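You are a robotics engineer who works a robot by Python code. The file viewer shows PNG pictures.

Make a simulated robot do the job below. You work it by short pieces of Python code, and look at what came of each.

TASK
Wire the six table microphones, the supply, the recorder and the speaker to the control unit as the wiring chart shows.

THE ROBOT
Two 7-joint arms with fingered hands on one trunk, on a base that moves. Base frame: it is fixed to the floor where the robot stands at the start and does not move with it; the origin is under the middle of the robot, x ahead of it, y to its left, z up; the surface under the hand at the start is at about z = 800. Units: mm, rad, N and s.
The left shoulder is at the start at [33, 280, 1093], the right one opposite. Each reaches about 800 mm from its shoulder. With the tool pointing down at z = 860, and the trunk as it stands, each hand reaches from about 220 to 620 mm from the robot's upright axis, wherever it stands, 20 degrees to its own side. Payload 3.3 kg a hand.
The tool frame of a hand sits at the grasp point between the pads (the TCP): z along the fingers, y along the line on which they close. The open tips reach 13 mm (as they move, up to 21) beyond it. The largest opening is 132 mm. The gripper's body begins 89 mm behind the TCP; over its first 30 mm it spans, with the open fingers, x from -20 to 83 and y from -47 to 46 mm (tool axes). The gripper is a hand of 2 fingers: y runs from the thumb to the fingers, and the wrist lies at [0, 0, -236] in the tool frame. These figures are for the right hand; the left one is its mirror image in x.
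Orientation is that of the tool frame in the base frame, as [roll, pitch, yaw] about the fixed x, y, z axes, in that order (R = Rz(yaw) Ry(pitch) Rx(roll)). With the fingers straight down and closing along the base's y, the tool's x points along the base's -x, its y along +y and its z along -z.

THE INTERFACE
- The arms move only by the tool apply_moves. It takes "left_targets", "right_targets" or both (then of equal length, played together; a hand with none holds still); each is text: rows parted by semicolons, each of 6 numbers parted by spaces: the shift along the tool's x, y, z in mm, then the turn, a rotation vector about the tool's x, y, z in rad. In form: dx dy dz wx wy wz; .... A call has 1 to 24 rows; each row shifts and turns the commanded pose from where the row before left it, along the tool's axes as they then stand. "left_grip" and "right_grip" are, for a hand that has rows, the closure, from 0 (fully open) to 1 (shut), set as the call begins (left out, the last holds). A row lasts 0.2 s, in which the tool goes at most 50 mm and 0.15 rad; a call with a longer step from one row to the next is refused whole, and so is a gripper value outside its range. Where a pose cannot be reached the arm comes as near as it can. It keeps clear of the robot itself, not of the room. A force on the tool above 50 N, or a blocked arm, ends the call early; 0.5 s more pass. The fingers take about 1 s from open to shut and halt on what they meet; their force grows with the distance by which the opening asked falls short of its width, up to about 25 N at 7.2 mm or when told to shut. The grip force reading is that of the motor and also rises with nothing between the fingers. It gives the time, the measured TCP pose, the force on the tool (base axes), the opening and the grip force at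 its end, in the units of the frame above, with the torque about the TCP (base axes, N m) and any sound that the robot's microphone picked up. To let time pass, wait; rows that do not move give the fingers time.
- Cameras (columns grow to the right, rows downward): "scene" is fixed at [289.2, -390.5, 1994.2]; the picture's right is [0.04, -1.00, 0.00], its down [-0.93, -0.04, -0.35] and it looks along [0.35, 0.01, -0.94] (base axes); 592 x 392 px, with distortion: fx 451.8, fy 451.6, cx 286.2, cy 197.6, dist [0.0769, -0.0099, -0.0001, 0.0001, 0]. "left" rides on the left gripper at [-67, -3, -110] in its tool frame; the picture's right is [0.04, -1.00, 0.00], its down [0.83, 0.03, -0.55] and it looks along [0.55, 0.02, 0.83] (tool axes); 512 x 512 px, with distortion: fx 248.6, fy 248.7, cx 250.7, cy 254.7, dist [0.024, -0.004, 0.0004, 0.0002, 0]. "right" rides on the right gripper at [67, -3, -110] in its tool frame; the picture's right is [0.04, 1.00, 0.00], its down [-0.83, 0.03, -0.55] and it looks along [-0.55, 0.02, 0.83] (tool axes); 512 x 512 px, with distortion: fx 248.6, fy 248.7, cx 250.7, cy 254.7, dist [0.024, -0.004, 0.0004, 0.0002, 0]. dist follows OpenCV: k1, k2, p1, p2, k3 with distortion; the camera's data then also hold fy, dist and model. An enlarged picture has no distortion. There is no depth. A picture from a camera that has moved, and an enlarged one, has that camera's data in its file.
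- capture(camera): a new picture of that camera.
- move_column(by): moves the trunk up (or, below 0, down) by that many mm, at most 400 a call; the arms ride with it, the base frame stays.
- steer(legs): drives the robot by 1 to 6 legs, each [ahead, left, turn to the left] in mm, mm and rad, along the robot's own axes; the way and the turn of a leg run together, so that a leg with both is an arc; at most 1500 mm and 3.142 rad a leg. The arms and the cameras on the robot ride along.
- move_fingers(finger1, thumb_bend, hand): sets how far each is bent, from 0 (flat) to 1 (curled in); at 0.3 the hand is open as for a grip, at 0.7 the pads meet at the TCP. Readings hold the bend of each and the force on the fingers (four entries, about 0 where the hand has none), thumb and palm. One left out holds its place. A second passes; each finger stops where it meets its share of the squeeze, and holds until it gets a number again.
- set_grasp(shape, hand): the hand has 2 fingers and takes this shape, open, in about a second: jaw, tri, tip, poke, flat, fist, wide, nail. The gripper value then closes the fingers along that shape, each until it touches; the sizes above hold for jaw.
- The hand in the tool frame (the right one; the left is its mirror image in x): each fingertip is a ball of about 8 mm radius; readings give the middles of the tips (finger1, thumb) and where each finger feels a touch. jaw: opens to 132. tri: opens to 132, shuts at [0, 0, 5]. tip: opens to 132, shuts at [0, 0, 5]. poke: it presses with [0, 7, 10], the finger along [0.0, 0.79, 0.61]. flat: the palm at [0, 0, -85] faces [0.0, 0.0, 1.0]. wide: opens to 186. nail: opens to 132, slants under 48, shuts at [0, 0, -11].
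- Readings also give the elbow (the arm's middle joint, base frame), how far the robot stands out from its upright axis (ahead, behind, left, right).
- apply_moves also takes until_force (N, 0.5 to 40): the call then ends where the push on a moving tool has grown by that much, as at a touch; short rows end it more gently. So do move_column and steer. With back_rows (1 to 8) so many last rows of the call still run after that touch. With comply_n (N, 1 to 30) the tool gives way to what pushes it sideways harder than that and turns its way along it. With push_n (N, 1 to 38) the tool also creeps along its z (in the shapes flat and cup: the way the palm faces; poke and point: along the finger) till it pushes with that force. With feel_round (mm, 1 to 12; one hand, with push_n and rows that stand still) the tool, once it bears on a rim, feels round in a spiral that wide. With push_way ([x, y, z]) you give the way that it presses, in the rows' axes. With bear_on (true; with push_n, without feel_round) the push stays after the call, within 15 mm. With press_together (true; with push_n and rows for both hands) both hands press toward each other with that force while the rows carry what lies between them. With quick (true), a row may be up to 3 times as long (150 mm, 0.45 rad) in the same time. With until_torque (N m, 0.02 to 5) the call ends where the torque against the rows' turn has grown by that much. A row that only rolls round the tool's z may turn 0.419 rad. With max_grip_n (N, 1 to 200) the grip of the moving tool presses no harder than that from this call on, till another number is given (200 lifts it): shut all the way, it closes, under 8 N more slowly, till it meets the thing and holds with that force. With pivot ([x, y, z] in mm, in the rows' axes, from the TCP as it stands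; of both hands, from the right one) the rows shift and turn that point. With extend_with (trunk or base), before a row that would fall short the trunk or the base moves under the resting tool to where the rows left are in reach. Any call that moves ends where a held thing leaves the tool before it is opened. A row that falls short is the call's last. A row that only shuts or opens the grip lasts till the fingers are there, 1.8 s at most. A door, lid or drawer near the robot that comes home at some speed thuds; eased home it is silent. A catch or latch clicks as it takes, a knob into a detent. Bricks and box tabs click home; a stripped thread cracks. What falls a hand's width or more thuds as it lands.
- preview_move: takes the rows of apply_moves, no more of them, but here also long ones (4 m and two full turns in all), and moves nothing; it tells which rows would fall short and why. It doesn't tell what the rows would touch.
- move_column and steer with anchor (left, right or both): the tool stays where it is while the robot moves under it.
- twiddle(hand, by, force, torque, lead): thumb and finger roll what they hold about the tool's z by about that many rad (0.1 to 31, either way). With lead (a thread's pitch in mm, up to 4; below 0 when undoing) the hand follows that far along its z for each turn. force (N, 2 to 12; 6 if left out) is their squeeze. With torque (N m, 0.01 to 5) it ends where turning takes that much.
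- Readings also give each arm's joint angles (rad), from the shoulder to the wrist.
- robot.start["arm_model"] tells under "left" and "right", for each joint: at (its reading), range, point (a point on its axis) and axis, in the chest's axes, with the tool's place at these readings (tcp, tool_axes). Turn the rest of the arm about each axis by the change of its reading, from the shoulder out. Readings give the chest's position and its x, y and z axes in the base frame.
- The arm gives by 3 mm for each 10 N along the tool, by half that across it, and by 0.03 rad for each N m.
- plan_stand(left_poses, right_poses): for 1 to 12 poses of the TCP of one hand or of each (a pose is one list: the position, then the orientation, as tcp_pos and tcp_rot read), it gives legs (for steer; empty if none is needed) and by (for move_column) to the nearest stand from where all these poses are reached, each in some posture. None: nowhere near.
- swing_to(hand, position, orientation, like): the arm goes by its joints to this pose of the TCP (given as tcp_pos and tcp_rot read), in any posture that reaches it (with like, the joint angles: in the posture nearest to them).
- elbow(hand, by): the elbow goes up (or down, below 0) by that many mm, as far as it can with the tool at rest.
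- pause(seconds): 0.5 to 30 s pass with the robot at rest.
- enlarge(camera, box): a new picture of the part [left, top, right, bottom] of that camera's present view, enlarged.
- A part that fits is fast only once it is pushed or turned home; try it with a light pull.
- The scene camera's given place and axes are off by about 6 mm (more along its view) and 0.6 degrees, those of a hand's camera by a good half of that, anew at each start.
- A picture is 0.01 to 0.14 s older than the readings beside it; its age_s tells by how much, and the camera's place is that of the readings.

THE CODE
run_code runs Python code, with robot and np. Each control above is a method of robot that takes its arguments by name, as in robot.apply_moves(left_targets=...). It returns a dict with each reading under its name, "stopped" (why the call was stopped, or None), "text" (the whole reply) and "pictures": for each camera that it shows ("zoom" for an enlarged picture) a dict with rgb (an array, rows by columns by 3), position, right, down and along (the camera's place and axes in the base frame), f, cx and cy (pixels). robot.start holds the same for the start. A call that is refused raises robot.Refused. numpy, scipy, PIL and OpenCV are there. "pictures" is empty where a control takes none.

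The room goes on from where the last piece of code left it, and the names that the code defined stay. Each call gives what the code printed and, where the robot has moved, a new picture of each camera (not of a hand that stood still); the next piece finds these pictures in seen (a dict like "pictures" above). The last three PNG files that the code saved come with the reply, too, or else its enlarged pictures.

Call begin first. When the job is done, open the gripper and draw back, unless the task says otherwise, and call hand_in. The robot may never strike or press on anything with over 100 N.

Request:
begin()

```text
The code runs in /workdir/runs/start0.
time_s: 0.0
left_tcp_pos: [360.8, 195.3, 997.6]
left_tcp_rot: [-3.141, -0.002, -3.141]
left_contact_force: [0.2, -0.6, 0.1]
left_moment: [-0.03, 0.0, -0.01]
left_opening: 131.9
left_gripper_force: 0.0
left_shape: jaw
left_bend: [0.3, 0.3]
left_finger forces: [0.0, 0.0, 0.0, 0.0, 0.0, 0.2]
left_fingertips: [[-0.3, 73.9, 4.9], [-0.6, -75.0, 5.4]]
left_joint angles: [2.435, 0.401, -1.845, 1.817, -1.461, 0.719, -1.789]
left_elbow: [232.8, 370.7, 1288.1]
right_tcp_pos: [372.9, -168.6, 930.7]
right_tcp_rot: [3.141, -0.002, 3.141]
right_contact_force: [0.6, 0.7, 0.8]
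right_moment: [0.01, 0.01, 0.0]
right_opening: 132.0
right_gripper_force: 0.0
right_shape: jaw
right_bend: [0.3, 0.3]
right_finger forces: [0.0, 0.0, 0.0, 0.1, 0.0, 0.0]
right_fingertips: [[-0.3, 73.8, 5.1], [0.0, -73.7, 4.9]]
right_joint angles: [2.183, 0.354, -1.747, 1.826, -1.461, 0.499, 1.454]
right_elbow: [276.9, -354.0, 1237.7]
trunk travel left (down, up): [-375.0, 386.0]
robot x, y, heading: [-3.7, 0.8, -0.002]
stands out: [452.0, 280.0, 430.0, 412.0]
chest position: [17.4, -0.1, 1093.6]
chest axes: [[0.9977, 0.0, -0.0674], [0.0, 1.0, -0.0001], [0.0674, 0.0001, 0.9977]]
at 0 s; pictures: scene, right, left
```

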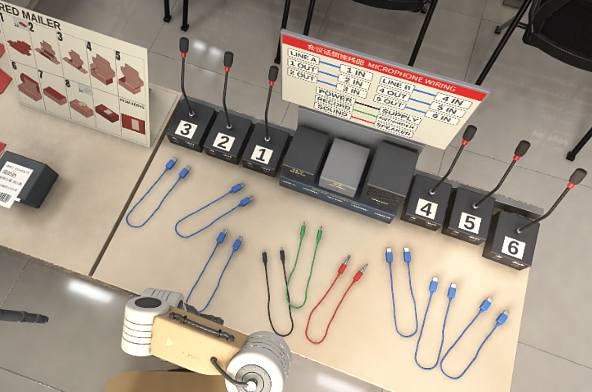

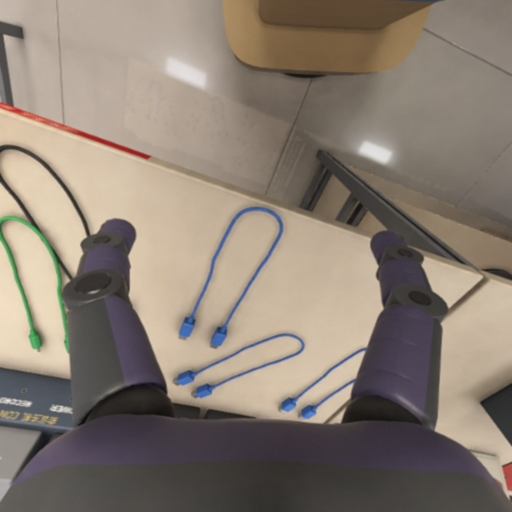

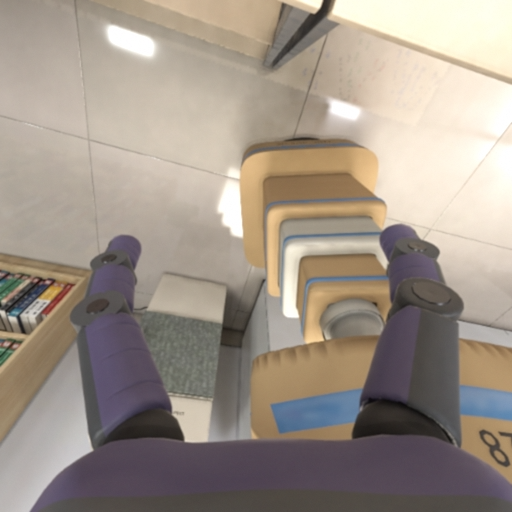

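```python
import numpy as np, time
from PIL import Image
print(robot.start.keys())
print(robot.start['arm_model'])
def zoom(cam, box, name=None):
    r=robot.enlarge(camera=cam, box=box)
    p=r['pictures']['zoom']
    if name: Image.fromarray(p['rgb']).save(name)
    return p
p=zoom('scene',[270,20,500,160],'z1.png'); print(p['rgb'].shape, {k:v for k,v in p.items() if k!='rgb'})
p=zoom('scene',[260,110,430,240],'z2.png')
p=zoom('scene',[150,20,310,190],'z3.png')
for k,v in robot.start['pictures'].items(): print(k,{a:b for a,b in v.items() if a!='rgb'})
```

```text
dict_keys(['stopped', 'text', 'time_s', 'left_tcp_pos', 'left_tcp_rot', 'left_contact_force', 'left_moment', 'left_opening', 'left_gripper_force', 'left_shape', 'left_bend', 'left_finger forces', 'left_fingertips', 'left_joint angles', 'left_elbow', 'right_tcp_pos', 'right_tcp_rot', 'right_contact_force', 'right_moment', 'right_opening', 'right_gripper_force', 'right_shape', 'right_bend', 'right_finger forces', 'right_fingertips', 'right_joint angles', 'right_elbow', 'trunk travel left (down, up)', 'robot x, y, heading', 'stands out', 'chest position', 'chest axes', 'pictures', 'arm_model'])
{'left': {'at': [2.43526, 0.40055, -1.84534, 1.81671, -1.46032, 0.71925, -1.78861], 'range': [[-1.15192, 2.96706], [-0.40143, 2.56563], [-2.56563, 2.56563], [0.03491, 2.51327], [-1.46608, 1.46608], [-2.00713, 2.00713], [-3.00197, 3.00197]], 'point': [[15.6, 214.1, 0.8], [15.6, 280.1, 0.8], [67.6, 314.2, 62.2], [201.6, 368.6, 208.6], [278.7, 184.1, 216.2], [327.8, 194.3, 166.3], [331.7, 194.3, 111.4]], 'axis': [[0.0, -1.0, -0.0001], [-0.7633, -0.0001, 0.646], [-0.5949, -0.3899, -0.7029], [0.6664, 0.2497, -0.7025], [-0.6864, -0.1624, -0.7089], [-0.2159, 0.9763, -0.0146], [-0.0703, -0.0006, 0.9975]], 'slides': [False, False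, False, False, False, False, False], 'tcp': [344.4, 194.4, -69.5], 'tool_axes': [[-0.9975, -0.0003, -0.0703], [-0.0003, 1.0, 0.0006], [0.0703, 0.0006, -0.9975]]}, 'right': {'at': [2.18306, 0.3543, -1.74777, 1.82579, -1.46067, 0.49847, 1.45334], 'range': [[-1.15192, 2.96706], [-0.40143, 2.56563], [-2.56563, 2.56563], [0.03491, 2.51327], [-1.46608, 1.46608], [-2.00713, 2.00713], [-3.00197, 3.00197]], 'point': [[15.6, -214.3, 0.7], [15.6, -280.3, 0.7], [82.5, -310.6, 48.1], [249.3, -355.2, 160.1], [307.7, -163.9, 158.5], [345.5, -167.9, 98.9], [349.4, -167.9, 44.0]], 'axis': [[0.0, -1.0, -0.0001], [0.5779, 0.0001, -0.8161], [0.7654, -0.3469, 0.542], [-0.519, 0.1651, 0.8387], [0.8366, -0.1028, 0.538], [0.1169, 0.9931, 0.008], [0.0701, -0.0002, -0.9975]], 'slides': [False, False, False, False, False, False, False], 'tcp': [362.1, -167.9, -136.9], 'tool_axes': [[-0.9975, 0.0, -0.0701], [0.0, 1.0, -0.0002], [0.0701, -0.0002, -0.9975]]}}
(393, 592, 3) {'position': array([ 289.2, -390.5, 1994.2]), 'right': array([ 0.0378, -0.9993,  0.    ]), 'down': array([-0.9347, -0.0353, -0.3536]), 'along': array([ 0.3533,  0.0133, -0.9354]), 'f': 1181.3, 'cx': 42.2, 'cy': 474.2, 'age_s': 0.102}
scene {'position': array([ 289.2, -390.5, 1994.2]), 'right': array([ 0.0378, -0.9993,  0.    ]), 'down': array([-0.9347, -0.0353, -0.3536]), 'along': array([ 0.3533,  0.0133, -0.9354]), 'f': 451.8, 'cx': 286.2, 'cy': 197.6, 'fy': 451.6, 'dist': array([ 0.0769, -0.0099, -0.0001,  0.0001,  0.    ]), 'model': 'radial', 'age_s': 0.102}
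right {'position': array([ 306.8, -170.4, 1039.4]), 'right': array([-4.100e-02,  9.992e-01, -8.000e-04]), 'down': array([0.8334, 0.0348, 0.5515]), 'along': array([ 0.5511,  0.022 , -0.8341]), 'f': 248.6, 'cx': 250.7, 'cy': 254.7, 'fy': 248.7, 'dist': array([ 0.024 , -0.004 ,  0.0004,  0.0002,  0.    ]), 'model': 'radial', 'age_s': 0.082}
left {'position': array([ 428.4,  190.9, 1108.4]), 'right': array([-4.100e-02, -9.992e-01, -4.000e-04]), 'down': array([-0.8313,  0.0339,  0.5549]), 'along': array([-0.5544,  0.0231, -0.832 ]), 'f': 248.6, 'cx': 250.7, 'cy': 254.7, 'fy': 248.7, 'dist': array([ 0.024 , -0.004 ,  0.0004,  0.0002,  0.    ]), 'model': 'radial', 'age_s': 0.075}
at 0 s; pictures: z1.png, z2.png, z3.png
```

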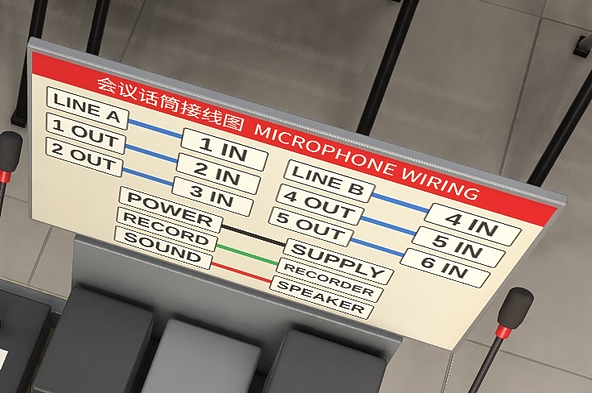

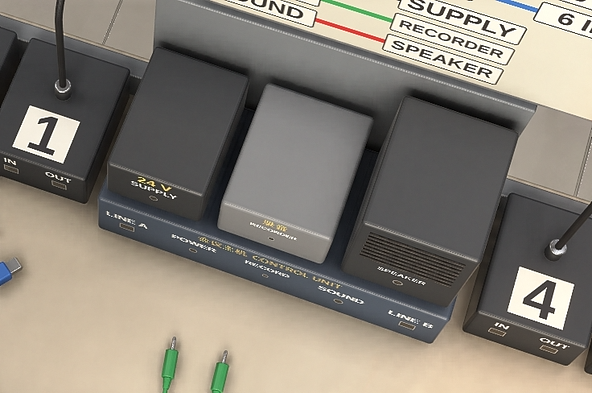

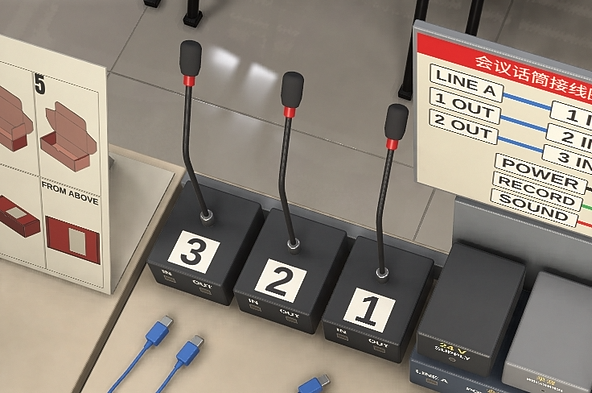

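```python
p=zoom('scene',[150,140,270,260],'z1.png')
p=zoom('scene',[250,210,380,300],'z2.png')
p=zoom('scene',[370,190,550,340],'z3.png')
```

```text
at 0 s; pictures: z1.png, z2.png, z3.png
```

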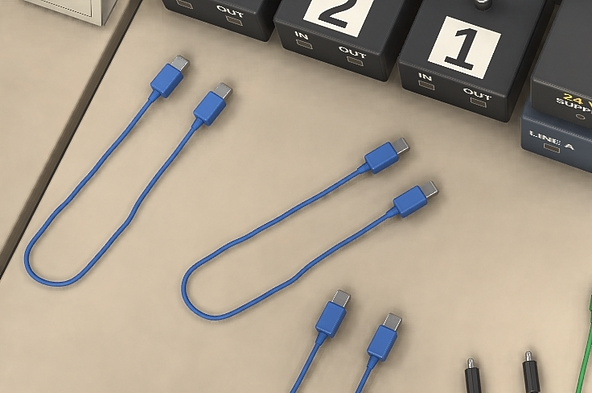

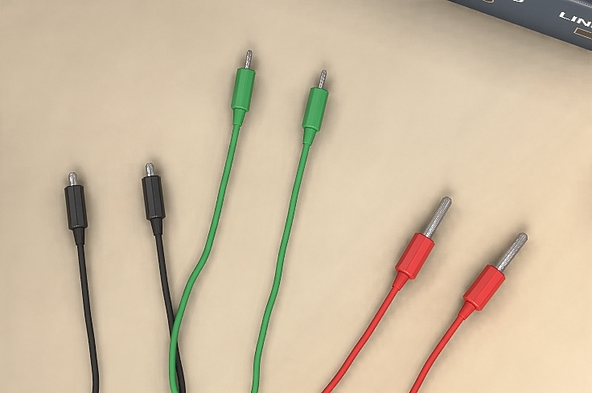

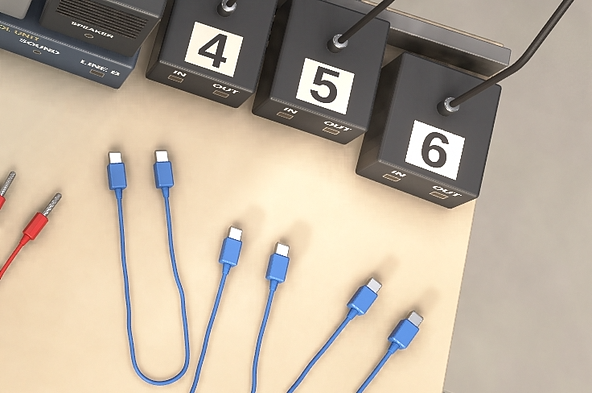

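```python
import cv2
from scipy.spatial.transform import Rotation as Rot
np.set_printoptions(precision=2,suppress=True,linewidth=150)
def ray(p,uv):
    u,v=uv
    if 'dist' in p and p.get('dist') is not None:
        K=np.array([[p['f'],0,p['cx']],[0,p.get('fy',p['f']),p['cy']],[0,0,1.]])
        x,y=cv2.undistortPoints(np.array([[[u,v]]],float),K,np.array(p['dist'],float))[0,0]
    else:
        x=(u-p['cx'])/p['f']; y=(v-p['cy'])/p['f']
    d=x*np.array(p['right'])+y*np.array(p['down'])+np.array(p['along'])
    return np.array(p['position'],float), d/np.linalg.norm(d)
def onz(p,uv,z):
    o,d=ray(p,uv); return o+d*(z-o[2])/d[2]
def proj(p,P):
    q=np.array(P,float)-p['position']
    c=np.array([q@p['right'],q@p['down'],q@p['along']])
    if 'dist' in p and p.get('dist') is not None:
        K=np.array([[p['f'],0,p['cx']],[0,p.get('fy',p['f']),p['cy']],[0,0,1.]])
        return cv2.projectPoints(c[None],np.zeros(3),np.zeros(3),K,np.array(p['dist'],float))[0][0,0]
    return np.array([p['f']*c[0]/c[2]+p['cx'],p['f']*c[1]/c[2]+p['cy']])
def tri(rays):
    A=np.zeros((3,3));b=np.zeros(3)
    for o,d in rays:
        M=np.eye(3)-np.outer(d,d);A+=M;b+=M@o
    P=np.linalg.solve(A,b)
    return P,[np.linalg.norm(np.cross(P-o,d)) for o,d in rays]
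S0=robot.start['pictures']['scene']; R0=robot.start['pictures']['right']
for n,uv in dict(m3L=(169,141),m6R=(521,270),cuL=(277,184),cuR=(387,223),tabFL=(92,275),tabR=(510,390),tabR2=(530,270),b1=(171,163),b2=(185,172),b3=(237,188),b4=(246,202),b5=(222,237),b6=(238,243),k1=(265,257),k2=(282,255),g1=(303,230),g2=(319,234),r1=(342,269),r2=(358,275),b7=(390,255),b8=(407,255),b9=(433,285),b10=(452,291),b11=(485,305),b12=(502,318)).items():
    print(n,onz(S0,uv,803))
print(tri([ray(S0,(222,237)),ray(R0,(219,337))]))
print(tri([ray(S0,(238,243)),ray(R0,(187,328))]))
print(tri([ray(S0,(171,163)),ray(R0,(309,411))]))
print(onz(R0,(150,157),800),onz(R0,(0,105),800),onz(R0,(480,270),800))
```

```text
m3L [903.9  -22.55 803.  ]
m6R [ 560.58 -992.54  803.  ]
cuL [ 779.56 -345.79  803.  ]
cuR [ 674.96 -653.29  803.  ]
tabFL [504.09 124.69 803.  ]
tabR [ 272.24 -921.42  803.  ]
tabR2 [  561.69 -1015.16   803.  ]
b1 [833.29 -37.18 803.  ]
b2 [806.62 -80.49 803.  ]
b3 [ 762.96 -232.89  803.  ]
b4 [ 721.65 -261.31  803.  ]
b5 [ 617.84 -203.18  803.  ]
b6 [ 602.62 -247.93  803.  ]
k1 [ 566.74 -323.18  803.  ]
k2 [ 573.9  -368.51  803.  ]
g1 [ 645.88 -423.2   803.  ]
g2 [ 636.19 -467.15  803.  ]
r1 [ 542.33 -529.08  803.  ]
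r2 [ 528.14 -570.99  803.  ]
b7 [ 585.44 -657.34  803.  ]
b8 [ 587.36 -702.36  803.  ]
b9 [ 510.6  -764.25  803.  ]
b10 [ 497.45 -811.24  803.  ]
b11 [ 466.19 -889.96  803.  ]
b12 [ 436.34 -927.44  803.  ]
(array([ 619.39, -203.76,  795.  ]), [np.float64(1.8932858800831673), np.float64(1.8932858800832177)])
(array([ 603.64, -249.51,  793.68]), [np.float64(2.9702464780842934), np.float64(2.970246478084324)])
(array([837.76, -33.31, 793.11]), [np.float64(0.9130710795311228), np.float64(0.9130710795312219)])
[ 362.09 -260.25  800.  ] [ 327.7  -373.64  800.  ] [475.25 107.24 800.  ]
at 0 s; pictures: none, as the robot has not moved
```

```python
ST={'r':robot.start}
def upd(r):
    ST['r']=r
    if r.get('stopped'): print('STOPPED:',r['stopped'])
    return r
def pose(h,r=None):
    r=r or ST['r']
    return np.array(r[h+'_tcp_pos'],float), Rot.from_euler('xyz',r[h+'_tcp_rot']).as_matrix()
def mkrows(p0,R0_,p1,R1,step=40,astep=0.12,n=None):
    rv=Rot.from_matrix(R0_.T@R1).as_rotvec()
    if n is None: n=max(1,int(np.ceil(np.linalg.norm(p1-p0)/step)),int(np.ceil(np.linalg.norm(rv)/astep)))
    rows=[];R=R0_.copy()
    for i in range(n):
        rows.append(np.r_[R.T@((p1-p0)/n),rv/n]); R=R@Rot.from_rotvec(rv/n).as_matrix()
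    return rows
def fmt(rows): return '; '.join(' '.join('%.4f'%x for x in r) for r in rows)
def move(h,p=None,R=None,step=40,astep=0.12,grip=None,**kw):
    p0,R0_=pose(h)
    p=p0 if p is None else np.array(p,float); R=R0_ if R is None else R
    rows=mkrows(p0,R0_,p,R,step,astep)
    for i in range(0,len(rows),24):
        a={h+'_targets':fmt(rows[i:i+24])}
        if grip is not None: a[h+'_grip']=grip
        r=upd(robot.apply_moves(**a,**kw))
        if r.get('stopped'): break
    return r
def prev(h,p,R):
    p0,R0_=pose(h)
    r=robot.preview_move(**{h+'_targets':fmt(mkrows(p0,R0_,np.array(p,float),R,100,0.4))})
    return r['text']
r=move('right',[372,-200,1010])
print(r['text'])
pl=robot.capture(camera='left')['pictures']['left']
Image.fromarray(zoom('scene',[60,250,330,392])['rgb']).save('z1.png')
```

```text
time_s: 1.8
left_tcp_pos: [361.1, 195.2, 997.5]
left_tcp_rot: [-3.141, -0.002, -3.141]
left_contact_force: [0.1, 0.3, 0.0]
left_moment: [-0.02, 0.03, 0.01]
left_opening: 131.9
left_gripper_force: 0.1
left_shape: jaw
left_bend: [0.3, 0.3]
left_finger forces: [0.0, 0.0, 0.0, 0.0, 0.1, 0.1]
left_fingertips: [[-0.3, 73.9, 4.9], [-0.6, -75.0, 5.4]]
left_joint angles: [2.431, 0.4, -1.847, 1.815, -1.459, 0.717, -1.789]
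left_elbow: [232.8, 370.7, 1288.1]
right_tcp_pos: [369.7, -198.8, 1013.8]
right_tcp_rot: [3.141, -0.002, 3.141]
right_contact_force: [0.2, 0.5, 0.7]
right_moment: [0.01, 0.0, 0.0]
right_opening: 132.0
right_gripper_force: 0.0
right_shape: jaw
right_bend: [0.3, 0.3]
right_finger forces: [0.0, 0.0, 0.1, 0.0, 0.1, 0.0]
right_fingertips: [[-0.3, 73.8, 5.1], [0.0, -73.7, 4.9]]
right_joint angles: [2.546, 0.354, -2.014, 1.759, -1.347, 0.812, 1.302]
right_elbow: [216.1, -359.0, 1309.8]
right joints allow a turn about the tool's z of: [1.745, -4.538]
trunk travel left (down, up): [-375.0, 386.0]
robot x, y, heading: [-3.7, 0.8, -0.002]
stands out: [452.0, 280.0, 430.0, 423.0]
chest position: [18.4, -0.3, 1094.9]
chest axes: [[0.9978, 0.0, -0.0666], [0.0, 1.0, 0.0], [0.0666, 0.0, 0.9978]]
at 2 s; pictures: scene, right, z1.png
```

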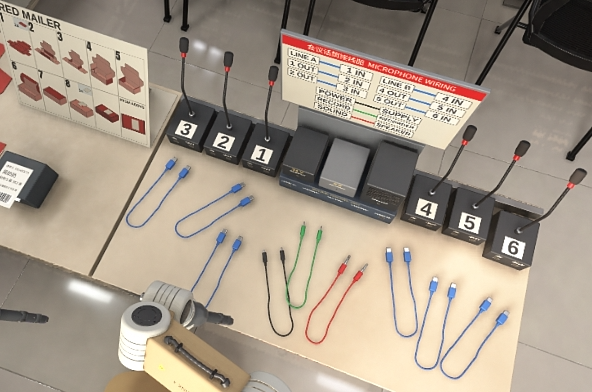

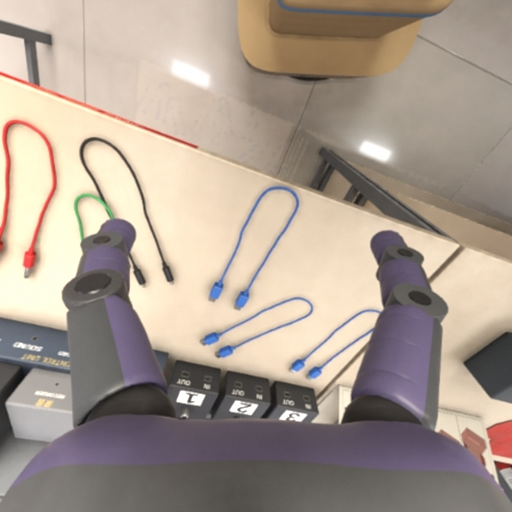

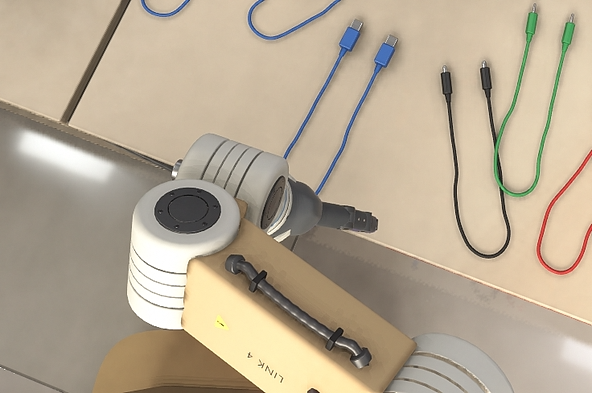

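```python
R1=seen['right']; L0=robot.start['pictures']['left']
print('base corner',tri([ray(R0,(245,66)),ray(R1,(255,68))]))
print('base front',[onz(R1,(310,76),z) for z in (50,150,250)],[onz(L0,(308,140),z) for z in (50,150,250)])
print('left foot',tri([ray(R0,(320,152)),ray(R1,(322,149))]),onz(R1,(322,149),30))
print('right foot',tri([ray(R0,(22,30)),ray(R1,(51,38))]),onz(R1,(51,38),30))
H=-0.34
def uvz(P): 
    P=np.array(P,float); c,s=np.cos(H),np.sin(H); return np.array([c*P[0]+s*P[1],-s*P[0]+c*P[1],P[2]])
def xyz(U):
    U=np.array(U,float); c,s=np.cos(H),np.sin(H); return np.array([c*U[0]-s*U[1],s*U[0]+c*U[1],U[2]])
print(uvz(onz(R1,(322,149),30)),uvz(onz(R1,(51,38),30)))
for uv in [(0,73),(196,147),(459,243)]: print(uvz(onz(R1,uv,797)))
Image.fromarray(zoom('right',[0,0,512,256])['rgb']).save('z1.png')
Image.fromarray(zoom('right',[150,340,330,440])['rgb']).rotate(180).save('z2.png')
Image.fromarray(zoom('right',[0,300,180,440])['rgb']).rotate(180).save('z3.png')
```

```text
base corner (array([ 248.22, -190.51,   89.58]), [np.float64(2.867819220544767), np.float64(2.867819220544775)])
base front [array([257.59,   2.51,  50.  ]), array([261.74, -16.42, 150.  ]), array([265.89, -35.36, 250.  ])] [array([250.63, -24.74,  50.  ]), array([267.43,  -4.36, 150.  ]), array([284.22,  16.01, 250.  ])]
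left foot (array([491.41,  95.53,  44.08]), [np.float64(1.2241404376239162), np.float64(1.2241404376239373)]) [493.32  98.22  30.  ]
right foot (array([ 192.88, -883.85,   -1.05]), [np.float64(1.2385115002501272), np.float64(1.2385115002500888)]) [ 197.08 -865.21   30.  ]
[432.32 257.12  30.  ] [ 474.34 -749.96   30.  ]
[ 438.73 -335.45  797.  ]
[ 430.87 -128.74  797.  ]
[415.32 273.52 797.  ]
at 2 s; pictures: z1.png, z2.png, z3.png
```

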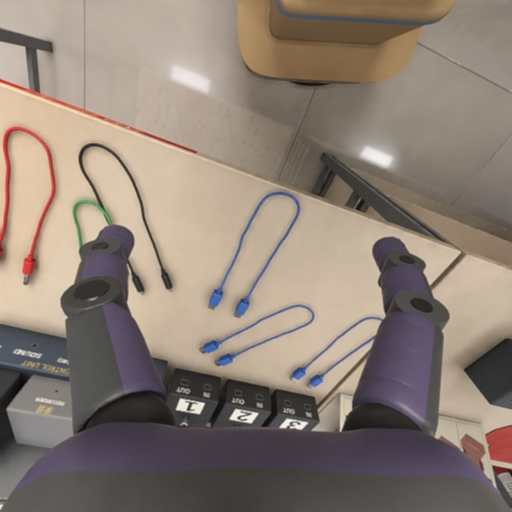

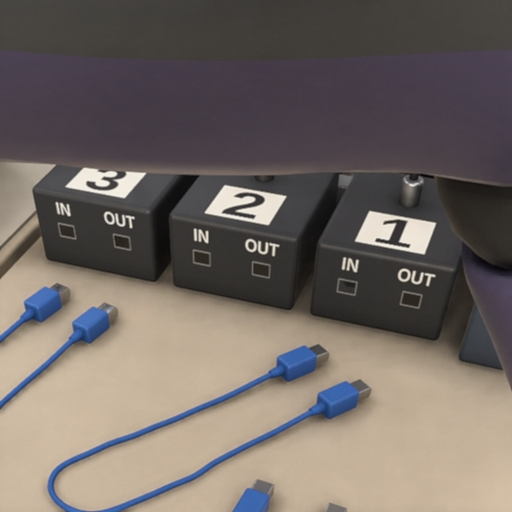

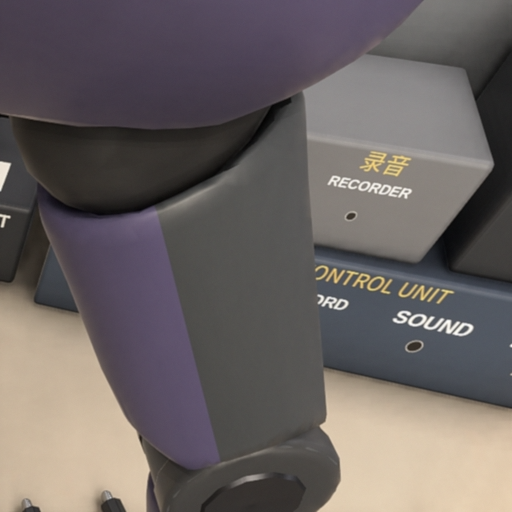

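```python
def Rz(a): return Rot.from_euler('z',a).as_matrix()
def Ry(a): return Rot.from_euler('y',a).as_matrix()
def Rx(a): return Rot.from_euler('x',a).as_matrix()
DOWN_R=np.diag([-1.,1,-1]); DOWN_L=np.diag([1.,-1,-1])
def toolR(h,yaw=0.,tilt=0.,roll=0.):
    # yaw relative to the table normal; tilt>0: fingers point forward
    return Rz(H+yaw)@Rx(roll)@Ry(-tilt)@(DOWN_R if h=='right' else DOWN_L)
def drive(u,v,hd=None,**kw):
    hd=H if hd is None else hd
    x,y,th=ST['r']['robot x, y, heading']
    T=xyz([u,v,0]); d=Rz(-th)@np.array([T[0]-x,T[1]-y,0])
    legs=[]
    if np.hypot(d[0],d[1])>3: legs.append([float(d[0]),float(d[1]),0.])
    if abs(hd-th)>0.01: legs.append([0.,0.,float(hd-th)])
    r=upd(robot.steer(legs=legs,**kw))
    x,y,th=r['robot x, y, heading']; print('robot at',uvz([x,y,0])[:2],th)
    return r
r=upd(robot.apply_moves(left_targets=fmt([[0,0,0,0,0,-np.pi/10]]*5)))
print(r['left_joint angles'])
```

```text
[2.573, 0.361, -2.053, 1.857, -1.234, 0.799, -0.159]
at 4 s; pictures: scene, left
```

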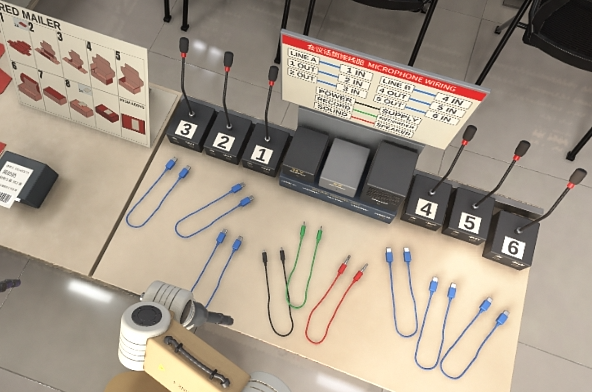

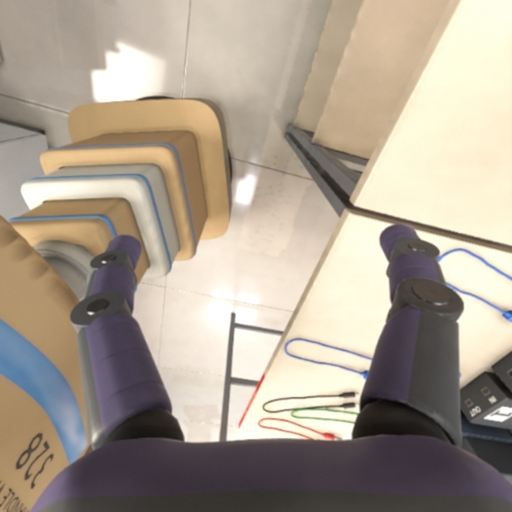

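```python
L1=seen['left']
print(tri([ray(L0,(286,238)),ray(L1,(146,179))]),tri([ray(L0,(306,281)),ray(L1,(111,218))]),tri([ray(L0,(270,206)),ray(L1,(175,147))]))
r=upd(robot.apply_moves(left_targets=fmt([[0,0,0,0,0,-np.pi/10]]*5)))
print(r['left_joint angles'])
r=drive(0,0)
r=drive(140,-100)
print(r['text'])
```

```text
(array([151.17, 125.35, 627.8 ]), [np.float64(1.8761186435586785), np.float64(1.8761186435587185)]) (array([139.12, 105.36, 761.46]), [np.float64(2.708551080923477), np.float64(2.7085510809235327)]) (array([181.96, 156.95, 510.77]), [np.float64(6.274838490736202), np.float64(6.274838490736156)])
[2.559, 0.365, -2.032, 1.85, -1.26, 0.794, 1.41]
robot at [ 1.34 -2.6 ] -0.347
robot at [143.12 -91.83] -0.35
time_s: 8.9
left_tcp_pos: [507.0, -76.0, 999.3]
left_tcp_rot: [-3.14, 0.002, -0.35]
left_contact_force: [-0.9, -0.3, 0.4]
left_moment: [-0.02, 0.05, -0.01]
left_opening: 131.9
left_gripper_force: 0.1
left_shape: jaw
left_bend: [0.3, 0.3]
left_finger forces: [0.1, 0.0, 0.0, 0.0, 0.0, 0.1]
left_fingertips: [[-0.3, 73.9, 4.9], [-0.6, -75.0, 5.4]]
left_joint angles: [2.562, 0.368, -2.028, 1.855, -1.26, 0.796, 1.408]
left_elbow: [426.8, 129.1, 1308.9]
right_tcp_pos: [383.9, -449.7, 1014.0]
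right_tcp_rot: [-3.139, 0.0, 2.795]
right_contact_force: [1.0, -0.2, 0.0]
right_moment: [0.05, -0.01, 0.0]
right_opening: 132.0
right_gripper_force: 0.1
right_shape: jaw
right_bend: [0.3, 0.3]
right_finger forces: [0.0, 0.0, 0.0, 0.1, 0.0, 0.0]
right_fingertips: [[-0.3, 73.8, 5.1], [0.0, -73.7, 4.9]]
right_joint angles: [2.552, 0.356, -2.012, 1.761, -1.349, 0.813, 1.302]
right_elbow: [183.8, -545.0, 1311.1]
trunk travel left (down, up): [-375.0, 386.0]
robot x, y, heading: [104.3, -134.3, -0.35]
stands out: [414.0, 296.0, 427.0, 423.0]
chest position: [120.3, -142.7, 1093.4]
chest axes: [[0.9382, -0.3398, -0.0663], [0.3405, 0.9402, -0.0004], [0.0625, -0.0222, 0.9978]]
at 9 s; pictures: scene, right, left
```

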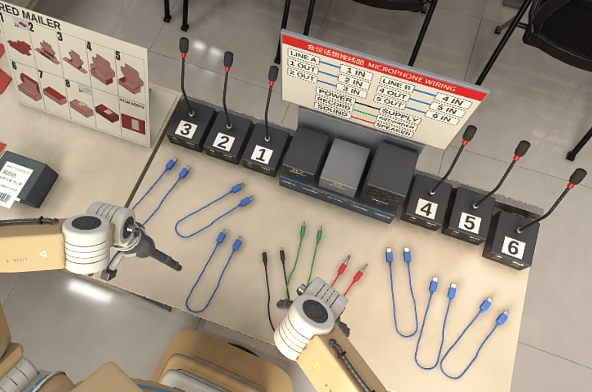

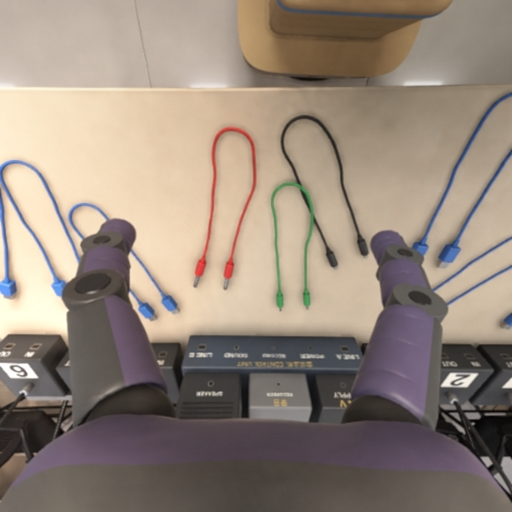

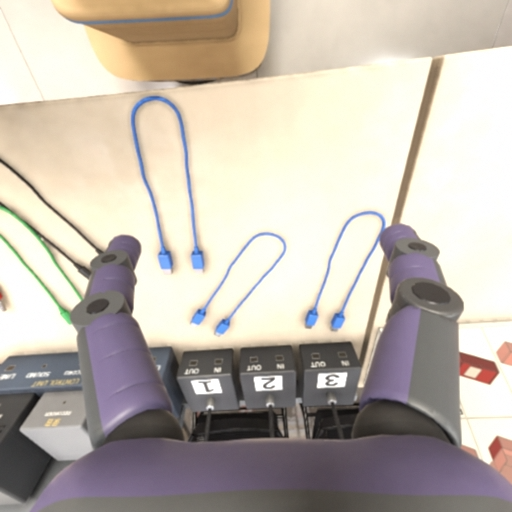

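```python
def goto(h,U,yaw=0.,tilt=0.,roll=0.,fix=0,**kw):
    R=toolR(h,yaw,tilt,roll); P=xyz(U)
    r=move(h,P,R,**kw)
    return r
def show(h,r=None):
    r=r or ST['r']; p,R=pose(h,r)
    M=Rz(-H)@R@(DOWN_R if h=='right' else DOWN_L).T
    a=Rot.from_matrix(M).as_euler('ZXY')
    print(h,'uvz',uvz(p),'yaw,roll,tilt deg',np.degrees([a[0],a[1],-a[2]]),'F',uvz(r[h+'_contact_force']),'open',r[h+'_opening'],'gf',r[h+'_gripper_force'],'q',r[h+'_joint angles'])
def cap(c): return robot.capture(camera=c)['pictures'][c]
def save(p,name,rot=False):
    im=Image.fromarray(p['rgb'] if isinstance(p,dict) else p)
    (im.rotate(180) if rot else im).save(name)
print(prev('right',xyz([730,-235,900]),toolR('right',0,0.6)))
r=goto('right',[730,-235,900],0,0.6); show('right')
```

```text
every row is in reach
right fingertips at the last pose, as now bent (base frame): [[638.0, -396.0, 895.0], [589.0, -536.0, 895.0]]
right uvz [ 729.48 -234.55  899.9 ] yaw,roll,tilt deg [ 0.21  0.03 34.49] F [-0.06 -0.44  0.1 ] open 132.0 gf 0.1 q [2.149, 0.112, -2.189, 1.463, -0.932, -0.026, 1.361]
at 11 s; pictures: scene, right
```

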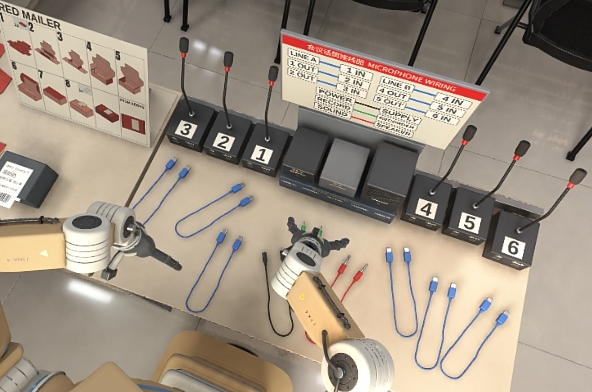

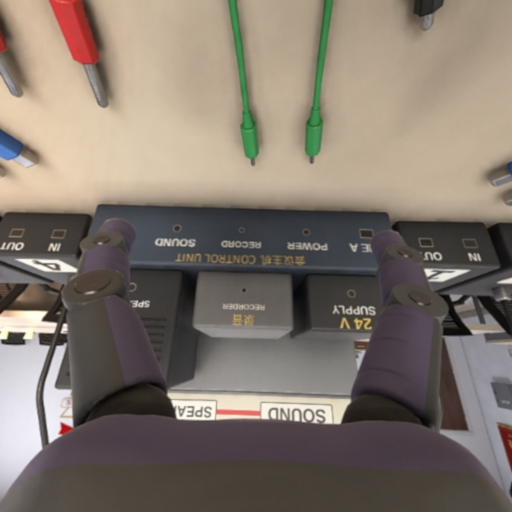

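```python
save(zoom('right',[330,200,410,280]),'z1.png',True)
save(zoom('right',[400,200,490,290]),'z2.png',True)
save(zoom('right',[0,110,80,190]),'z3.png',True)
```

```text
at 11 s; pictures: z1.png, z2.png, z3.png
```

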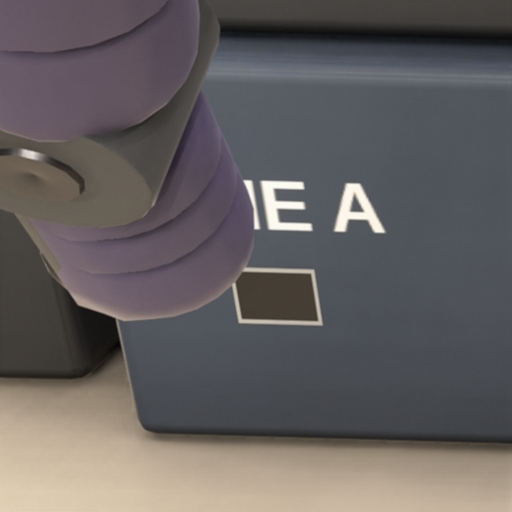

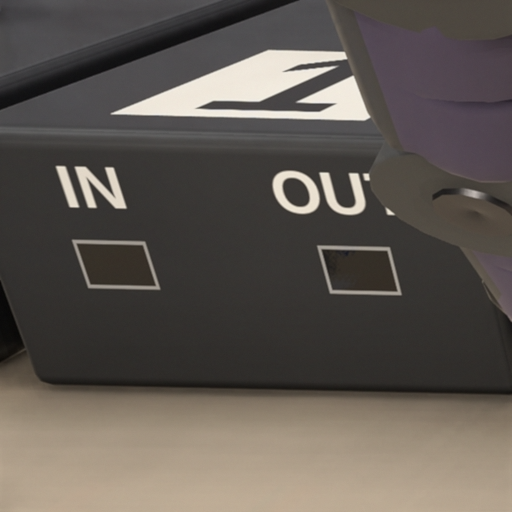

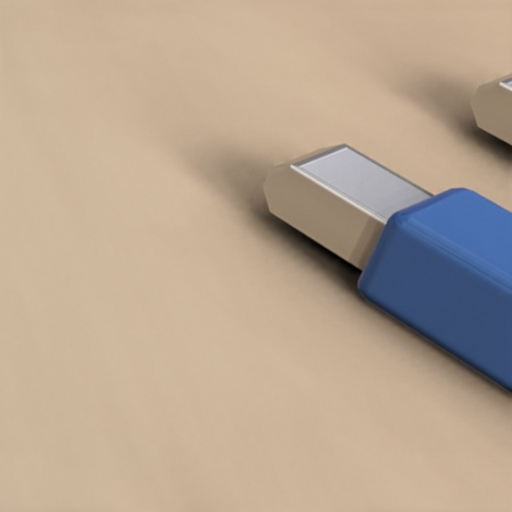

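```python
V1=cap('right'); save(zoom('right',[120,140,380,400]),'z1.png',True)
r=goto('right',[740,-235,960],0,0.15); show('right')
V2=cap('right')
```

```text
right uvz [ 739.32 -236.27  942.4 ] yaw,roll,tilt deg [ 0.06 -0.09 15.13] F [-0.7   0.49 -0.5 ] open 132.0 gf 0.0 q [2.087, -0.232, -2.522, 0.585, -1.049, 0.904, 0.974]
at 13 s; pictures: scene, right, z1.png
```

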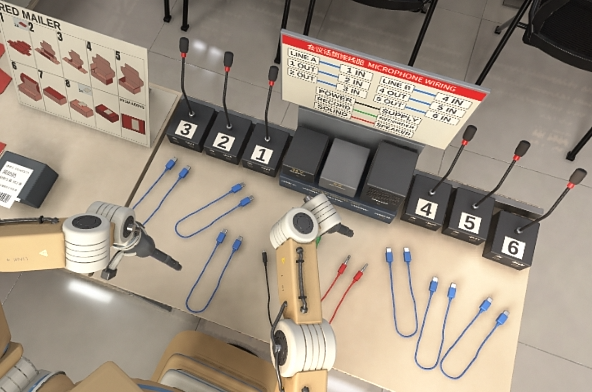

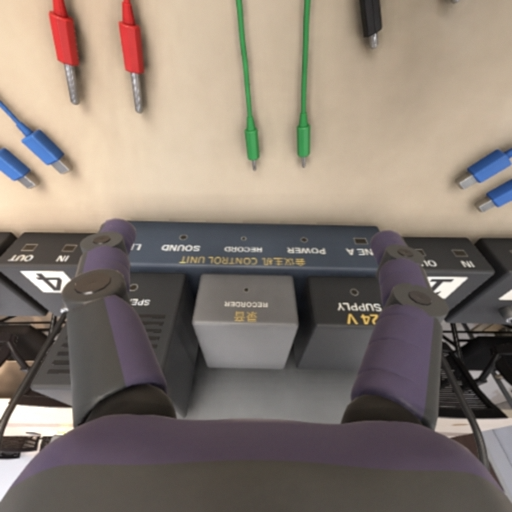

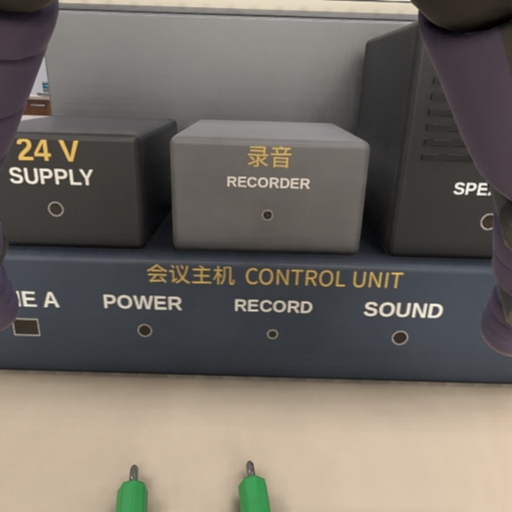

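```python
for n,a,b in [('sound',(177,228),(183,237)),('record',(241.5,230),(244.5,238.5)),('power',(306,231.5),(304,240)),('lineA',(366,233),(360,241)),('recorder',(244,290),(246,289.5)),('supply',(351,293),(354.5,292)),('speaker',(133,287),(135,287)),('1out',(426,242),(417,253)),('1in',(470,243),(459,253)),('4in',(58,233),(69,247))]:
    P,e=tri([ray(V1,a),ray(V2,b)]); print(n,uvz(P),np.array(e))
print(ST['r']['text'])
r=goto('right',[640,-260,930],0,0.4); show('right')
r=drive(225,-20); show('right'); show('left')
```

```text
sound [ 841.95 -308.33  834.32] [0.16 0.16]
record [ 840.49 -241.37  834.45] [0.64 0.64]
power [ 840.77 -174.81  833.11] [0.34 0.34]
lineA [ 839.31 -112.83  832.96] [0.41 0.41]
recorder [ 849.97 -237.25  894.85] [0.03 0.03]
supply [ 848.12 -132.38  894.65] [0.63 0.63]
speaker [ 851.51 -344.22  894.97] [0.04 0.04]
1out [855.68 -39.83 832.61] [0.13 0.13]
1in [852.18   5.38 833.58] [0.2 0.2]
4in [ 865.68 -442.14  834.07] [0.21 0.21]
time_s: 13.2
left_tcp_pos: [508.4, -75.2, 998.8]
left_tcp_rot: [-3.14, 0.004, -0.35]
left_contact_force: [-0.4, -0.2, 0.5]
left_moment: [0.01, -0.03, 0.0]
left_opening: 131.9
left_gripper_force: 0.1
left_shape: jaw
left_bend: [0.3, 0.3]
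left_finger forces: [0.0, 0.0, 0.1, 0.0, 0.0, 0.0]
left_fingertips: [[-0.3, 73.9, 4.9], [-0.6, -75.0, 5.4]]
left_joint angles: [2.562, 0.367, -2.028, 1.854, -1.26, 0.796, 1.407]
left_elbow: [422.0, 131.5, 1309.8]
right_tcp_pos: [618.2, -469.3, 942.4]
right_tcp_rot: [-3.14, 0.264, 2.803]
right_contact_force: [-0.5, 0.7, -0.5]
right_moment: [0.0, 0.02, 0.02]
right_opening: 132.0
right_gripper_force: 0.0
right_shape: jaw
right_bend: [0.3, 0.3]
right_finger forces: [0.0, 0.0, 0.0, 0.0, 0.0, 0.1]
right_fingertips: [[-0.3, 73.8, 5.1], [0.0, -73.7, 4.9]]
right_joint angles: [2.087, -0.232, -2.522, 0.585, -1.049, 0.904, 0.974]
right_elbow: [313.7, -421.7, 1193.3]
right hand out of reach, approached as far as the arm can: row 4 (row 4: joint 3 at its end (1 is at the shoulder); short by 15.0 mm and 0.105 rad)
right joints allow a turn about the tool's z of: [0.349, -4.014]
trunk travel left (down, up): [-375.0, 386.0]
robot x, y, heading: [104.0, -133.9, -0.35]
stands out: [609.0, 295.0, 427.0, 342.0]
chest position: [122.0, -142.2, 1093.1]
chest axes: [[0.9381, -0.3396, -0.0679], [0.3404, 0.9403, -0.0006], [0.0641, -0.0225, 0.9977]]
right uvz [ 638.7  -258.29  929.3 ] yaw,roll,tilt deg [-0.32  0.4  22.92] F [0.68 0.77 0.5 ] open 132.0 gf 0.0 q [2.217, 0.295, -1.939, 1.709, -1.229, 0.126, 1.405]
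robot at [226.24 -22.75] -0.347
right uvz [ 721.78 -188.49  928.  ] yaw,roll,tilt deg [-0.39  0.24 22.98] F [-0.76  0.05  0.9 ] open 132.0 gf 0.0 q [2.215, 0.293, -1.939, 1.707, -1.229, 0.126, 1.405]
left uvz [587.25 169.02 998.  ] yaw,roll,tilt deg [-0.63  0.09 -0.29] F [-0.22 -0.29 -0.6 ] open 131.9 gf 0.0 q [2.564, 0.365, -2.03, 1.848, -1.262, 0.799, 1.403]
at 17 s; pictures: scene, right, left
```

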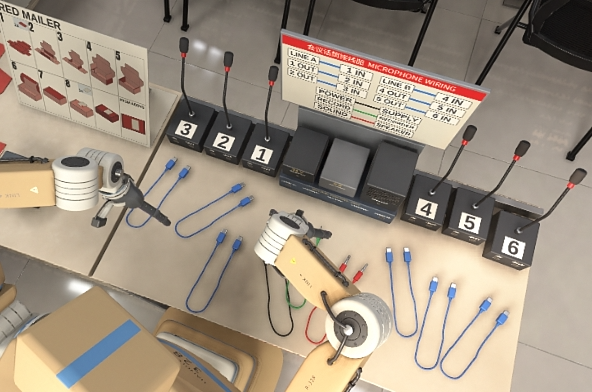

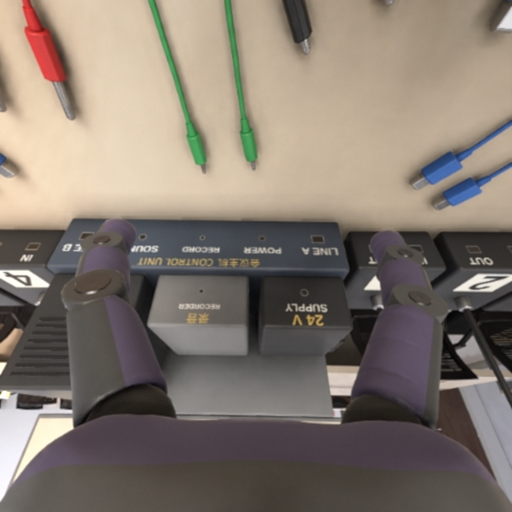

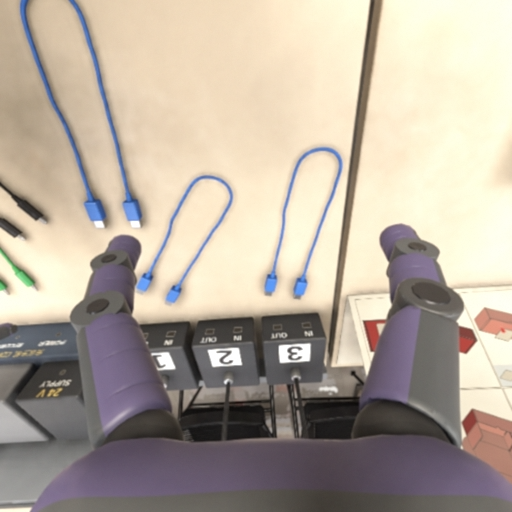

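```python
CAL={'right':np.zeros(6),'left':np.zeros(6)}
def camR(p): return np.array([p['right'],p['down'],p['along']],float).T
def corr(p,cam,c=None):
    c=CAL[cam] if c is None else c
    R=camR(p); U,_,Vt=np.linalg.svd(R); R=U@Vt
    q=dict(p); q['position']=np.array(p['position'])+R@c[:3]
    R2=R@Rot.from_rotvec(c[3:]).as_matrix()
    q['right'],q['down'],q['along']=R2.T
    return q
def zoomat(cam,U,half=43,base=None):
    base=base or cap(cam)
    c=proj(corr(base,cam),xyz(U))
    if not(5<c[0]<507 and 5<c[1]<507): return None
    c=np.clip(c,half,512-half)
    return zoom(cam,[int(round(c[0]-half)),int(round(c[1]-half)),int(round(c[0]-half))+2*half,int(round(c[1]-half))+2*half])
def rect(p,U0,ex,ey,w,h,res=10):
    # picture of the plane through U0 (table coords); ex: picture right, ey: picture down
    xs=(np.arange(int(w*res))-(int(w*res)-1)/2)/res; ys=(np.arange(int(h*res))-(int(h*res)-1)/2)/res
    P=xyz(U0)+xs[None,:,None]*xyz(ex)+ys[:,None,None]*xyz(ey)
    q=(P-p['position'])@camR(p)
    x=q[...,0]/q[...,2]; y=q[...,1]/q[...,2]
    if p.get('dist') is not None:
        k=p['dist']; r2=x*x+y*y; s=1+k[0]*r2+k[1]*r2*r2
        x,y=x*s+2*k[2]*x*y+k[3]*(r2+2*x*x),y*s+k[2]*(r2+2*y*y)+2*k[3]*x*y
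    return cv2.remap(p['rgb'],(p['f']*x+p['cx']).astype(np.float32),(p.get('fy',p['f'])*y+p['cy']).astype(np.float32),cv2.INTER_CUBIC)
def safe_goto(h,U,yaw=0.,tilt=0.,roll=0.,**kw):
    t=prev(h,xyz(U),toolR(h,yaw,tilt,roll))
    if not t.startswith('every row'):
        print('NOT REACHABLE',U,yaw,tilt,roll,t); return None
    return goto(h,U,yaw,tilt,roll,**kw)
SK=dict(sound=[842,-308.3,834],record=[841,-241.4,834],power=[840.5,-174.8,833],lineA=[839.3,-112.8,833],recorder=[850,-237,895],supply=[848,-132.4,894.7],speaker=[851.5,-344,895])
DATA=[]
views=[([770,-240,880],0,0.5,0),([770,-240,870],0.6,0.5,0),([770,-240,870],-0.6,0.5,0),([700,-240,900],0,0.5,0),([760,-200,900],0,0.5,0.35),([760,-280,900],0,0.5,-0.35),([770,-240,910],0,0.1,0),([760,-240,900],0,0.85,0),([780,-175,860],0,0.4,0),([780,-308,860],0,0.4,0),([780,-240,920],0,0.4,0),([770,-280,880],0.3,0.3,0),([770,-200,880],-0.3,0.3,0)]
for U,yw,tl,rl in views:
    r=safe_goto('right',U,yw,tl,rl)
    if r is None: continue
    if r.get('stopped'): break
    r=upd(robot.pause(seconds=0.5))
    show('right')
    b=cap('right')
    DATA.append(dict(r=r,base=b,z={n:zoomat('right',P,base=b) for n,P in SK.items()}))
rows=[]
for D in DATA:
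    rows.append(np.vstack([rect(D['z'][n],SK[n],[0,-1,0],[0,0,-1],24,24,4) if D['z'][n] is not None else np.zeros((96,96,3),np.uint8) for n in SK]))
save(np.hstack(rows),'z1.png')
```

```text
right uvz [ 771.85 -240.68  878.9 ] yaw,roll,tilt deg [ 0.18 -0.03 28.65] F [0.41 0.04 0.2 ] open 132.0 gf 0.1 q [2.087, 0.417, -2.04, 1.665, -1.082, -0.089, 1.227]
right uvz [ 769.92 -239.13  871.2 ] yaw,roll,tilt deg [34.2   0.13 28.59] F [0.38 0.13 0.1 ] open 132.0 gf 0.1 q [2.075, 0.597, -2.101, 1.637, -0.812, 0.12, 0.499]
right uvz [ 769.56 -238.41  869.9 ] yaw,roll,tilt deg [-34.06   0.23  28.36] F [-0.15 -0.48  0.1 ] open 132.0 gf 0.0 q [2.061, 0.101, -2.115, 1.405, -1.288, 0.019, 1.845]
right uvz [ 700.7  -241.34  900.6 ] yaw,roll,tilt deg [-0.24 -0.38 28.82] F [-1.15  0.55 -0.4 ] open 132.0 gf 0.0 q [2.243, 0.476, -2.053, 2.042, -1.143, -0.112, 1.513]
right uvz [ 759.51 -200.7   901.9 ] yaw,roll,tilt deg [-0.41 20.17 28.41] F [-0.6   0.21 -0.6 ] open 132.0 gf 0.1 q [2.073, 0.613, -1.976, 1.792, -0.857, -0.038, 1.299]
right uvz [ 758.08 -278.53  899.6 ] yaw,roll,tilt deg [  0.12 -20.05  29.07] F [ 0.53  0.61 -0.6 ] open 132.0 gf 0.0 q [2.208, 0.211, -2.199, 1.686, -1.246, -0.07, 1.285]
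right uvz [ 768.91 -238.96  907.6 ] yaw,roll,tilt deg [-0.09  0.03  5.67] F [0.27 1.05 0.2 ] open 132.0 gf 0.1 q [2.1, 0.058, -2.269, 0.878, -1.269, 0.702, 0.791]
right uvz [ 762.3  -239.17  901.6 ] yaw,roll,tilt deg [-0.02  0.21 48.64] F [0.22 0.29 0.  ] open 132.0 gf 0.1 q [2.091, 0.496, -2.056, 2.042, -1.087, -0.606, 1.477]
right uvz [ 782.1  -174.89  856.7 ] yaw,roll,tilt deg [-0.15 -0.14 22.98] F [-0.39  0.82 -0.2 ] open 132.0 gf 0.1 q [1.993, 0.166, -2.016, 1.358, -1.119, 0.049, 1.206]
right uvz [ 777.06 -311.18  862.  ] yaw,roll,tilt deg [-0.18 -0.08 22.92] F [ 0.76 -0.05  0.7 ] open 132.0 gf 0.1 q [2.063, 0.543, -2.087, 1.534, -1.068, 0.038, 0.988]
right uvz [ 780.41 -239.98  921.5 ] yaw,roll,tilt deg [ 0.35  0.08 22.86] F [-0.22  0.03 -0.1 ] open 132.0 gf 0.0 q [2.142, 0.347, -1.991, 1.429, -1.196, 0.152, 1.075]
right uvz [ 768.97 -279.03  875.7 ] yaw,roll,tilt deg [17.19 -0.25 17.07] F [-0.44  0.06 -1.1 ] open 132.0 gf 0.0 q [2.098, 0.463, -2.114, 1.417, -1.058, 0.269, 0.682]
right uvz [ 769.51 -199.29  883.6 ] yaw,roll,tilt deg [-17.18   0.14  17.07] F [ 0.09  0.03 -0.1 ] open 132.0 gf 0.0 q [2.066, 0.105, -2.042, 1.216, -1.262, 0.25, 1.395]
at 46 s; pictures: scene, right, z1.png
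```

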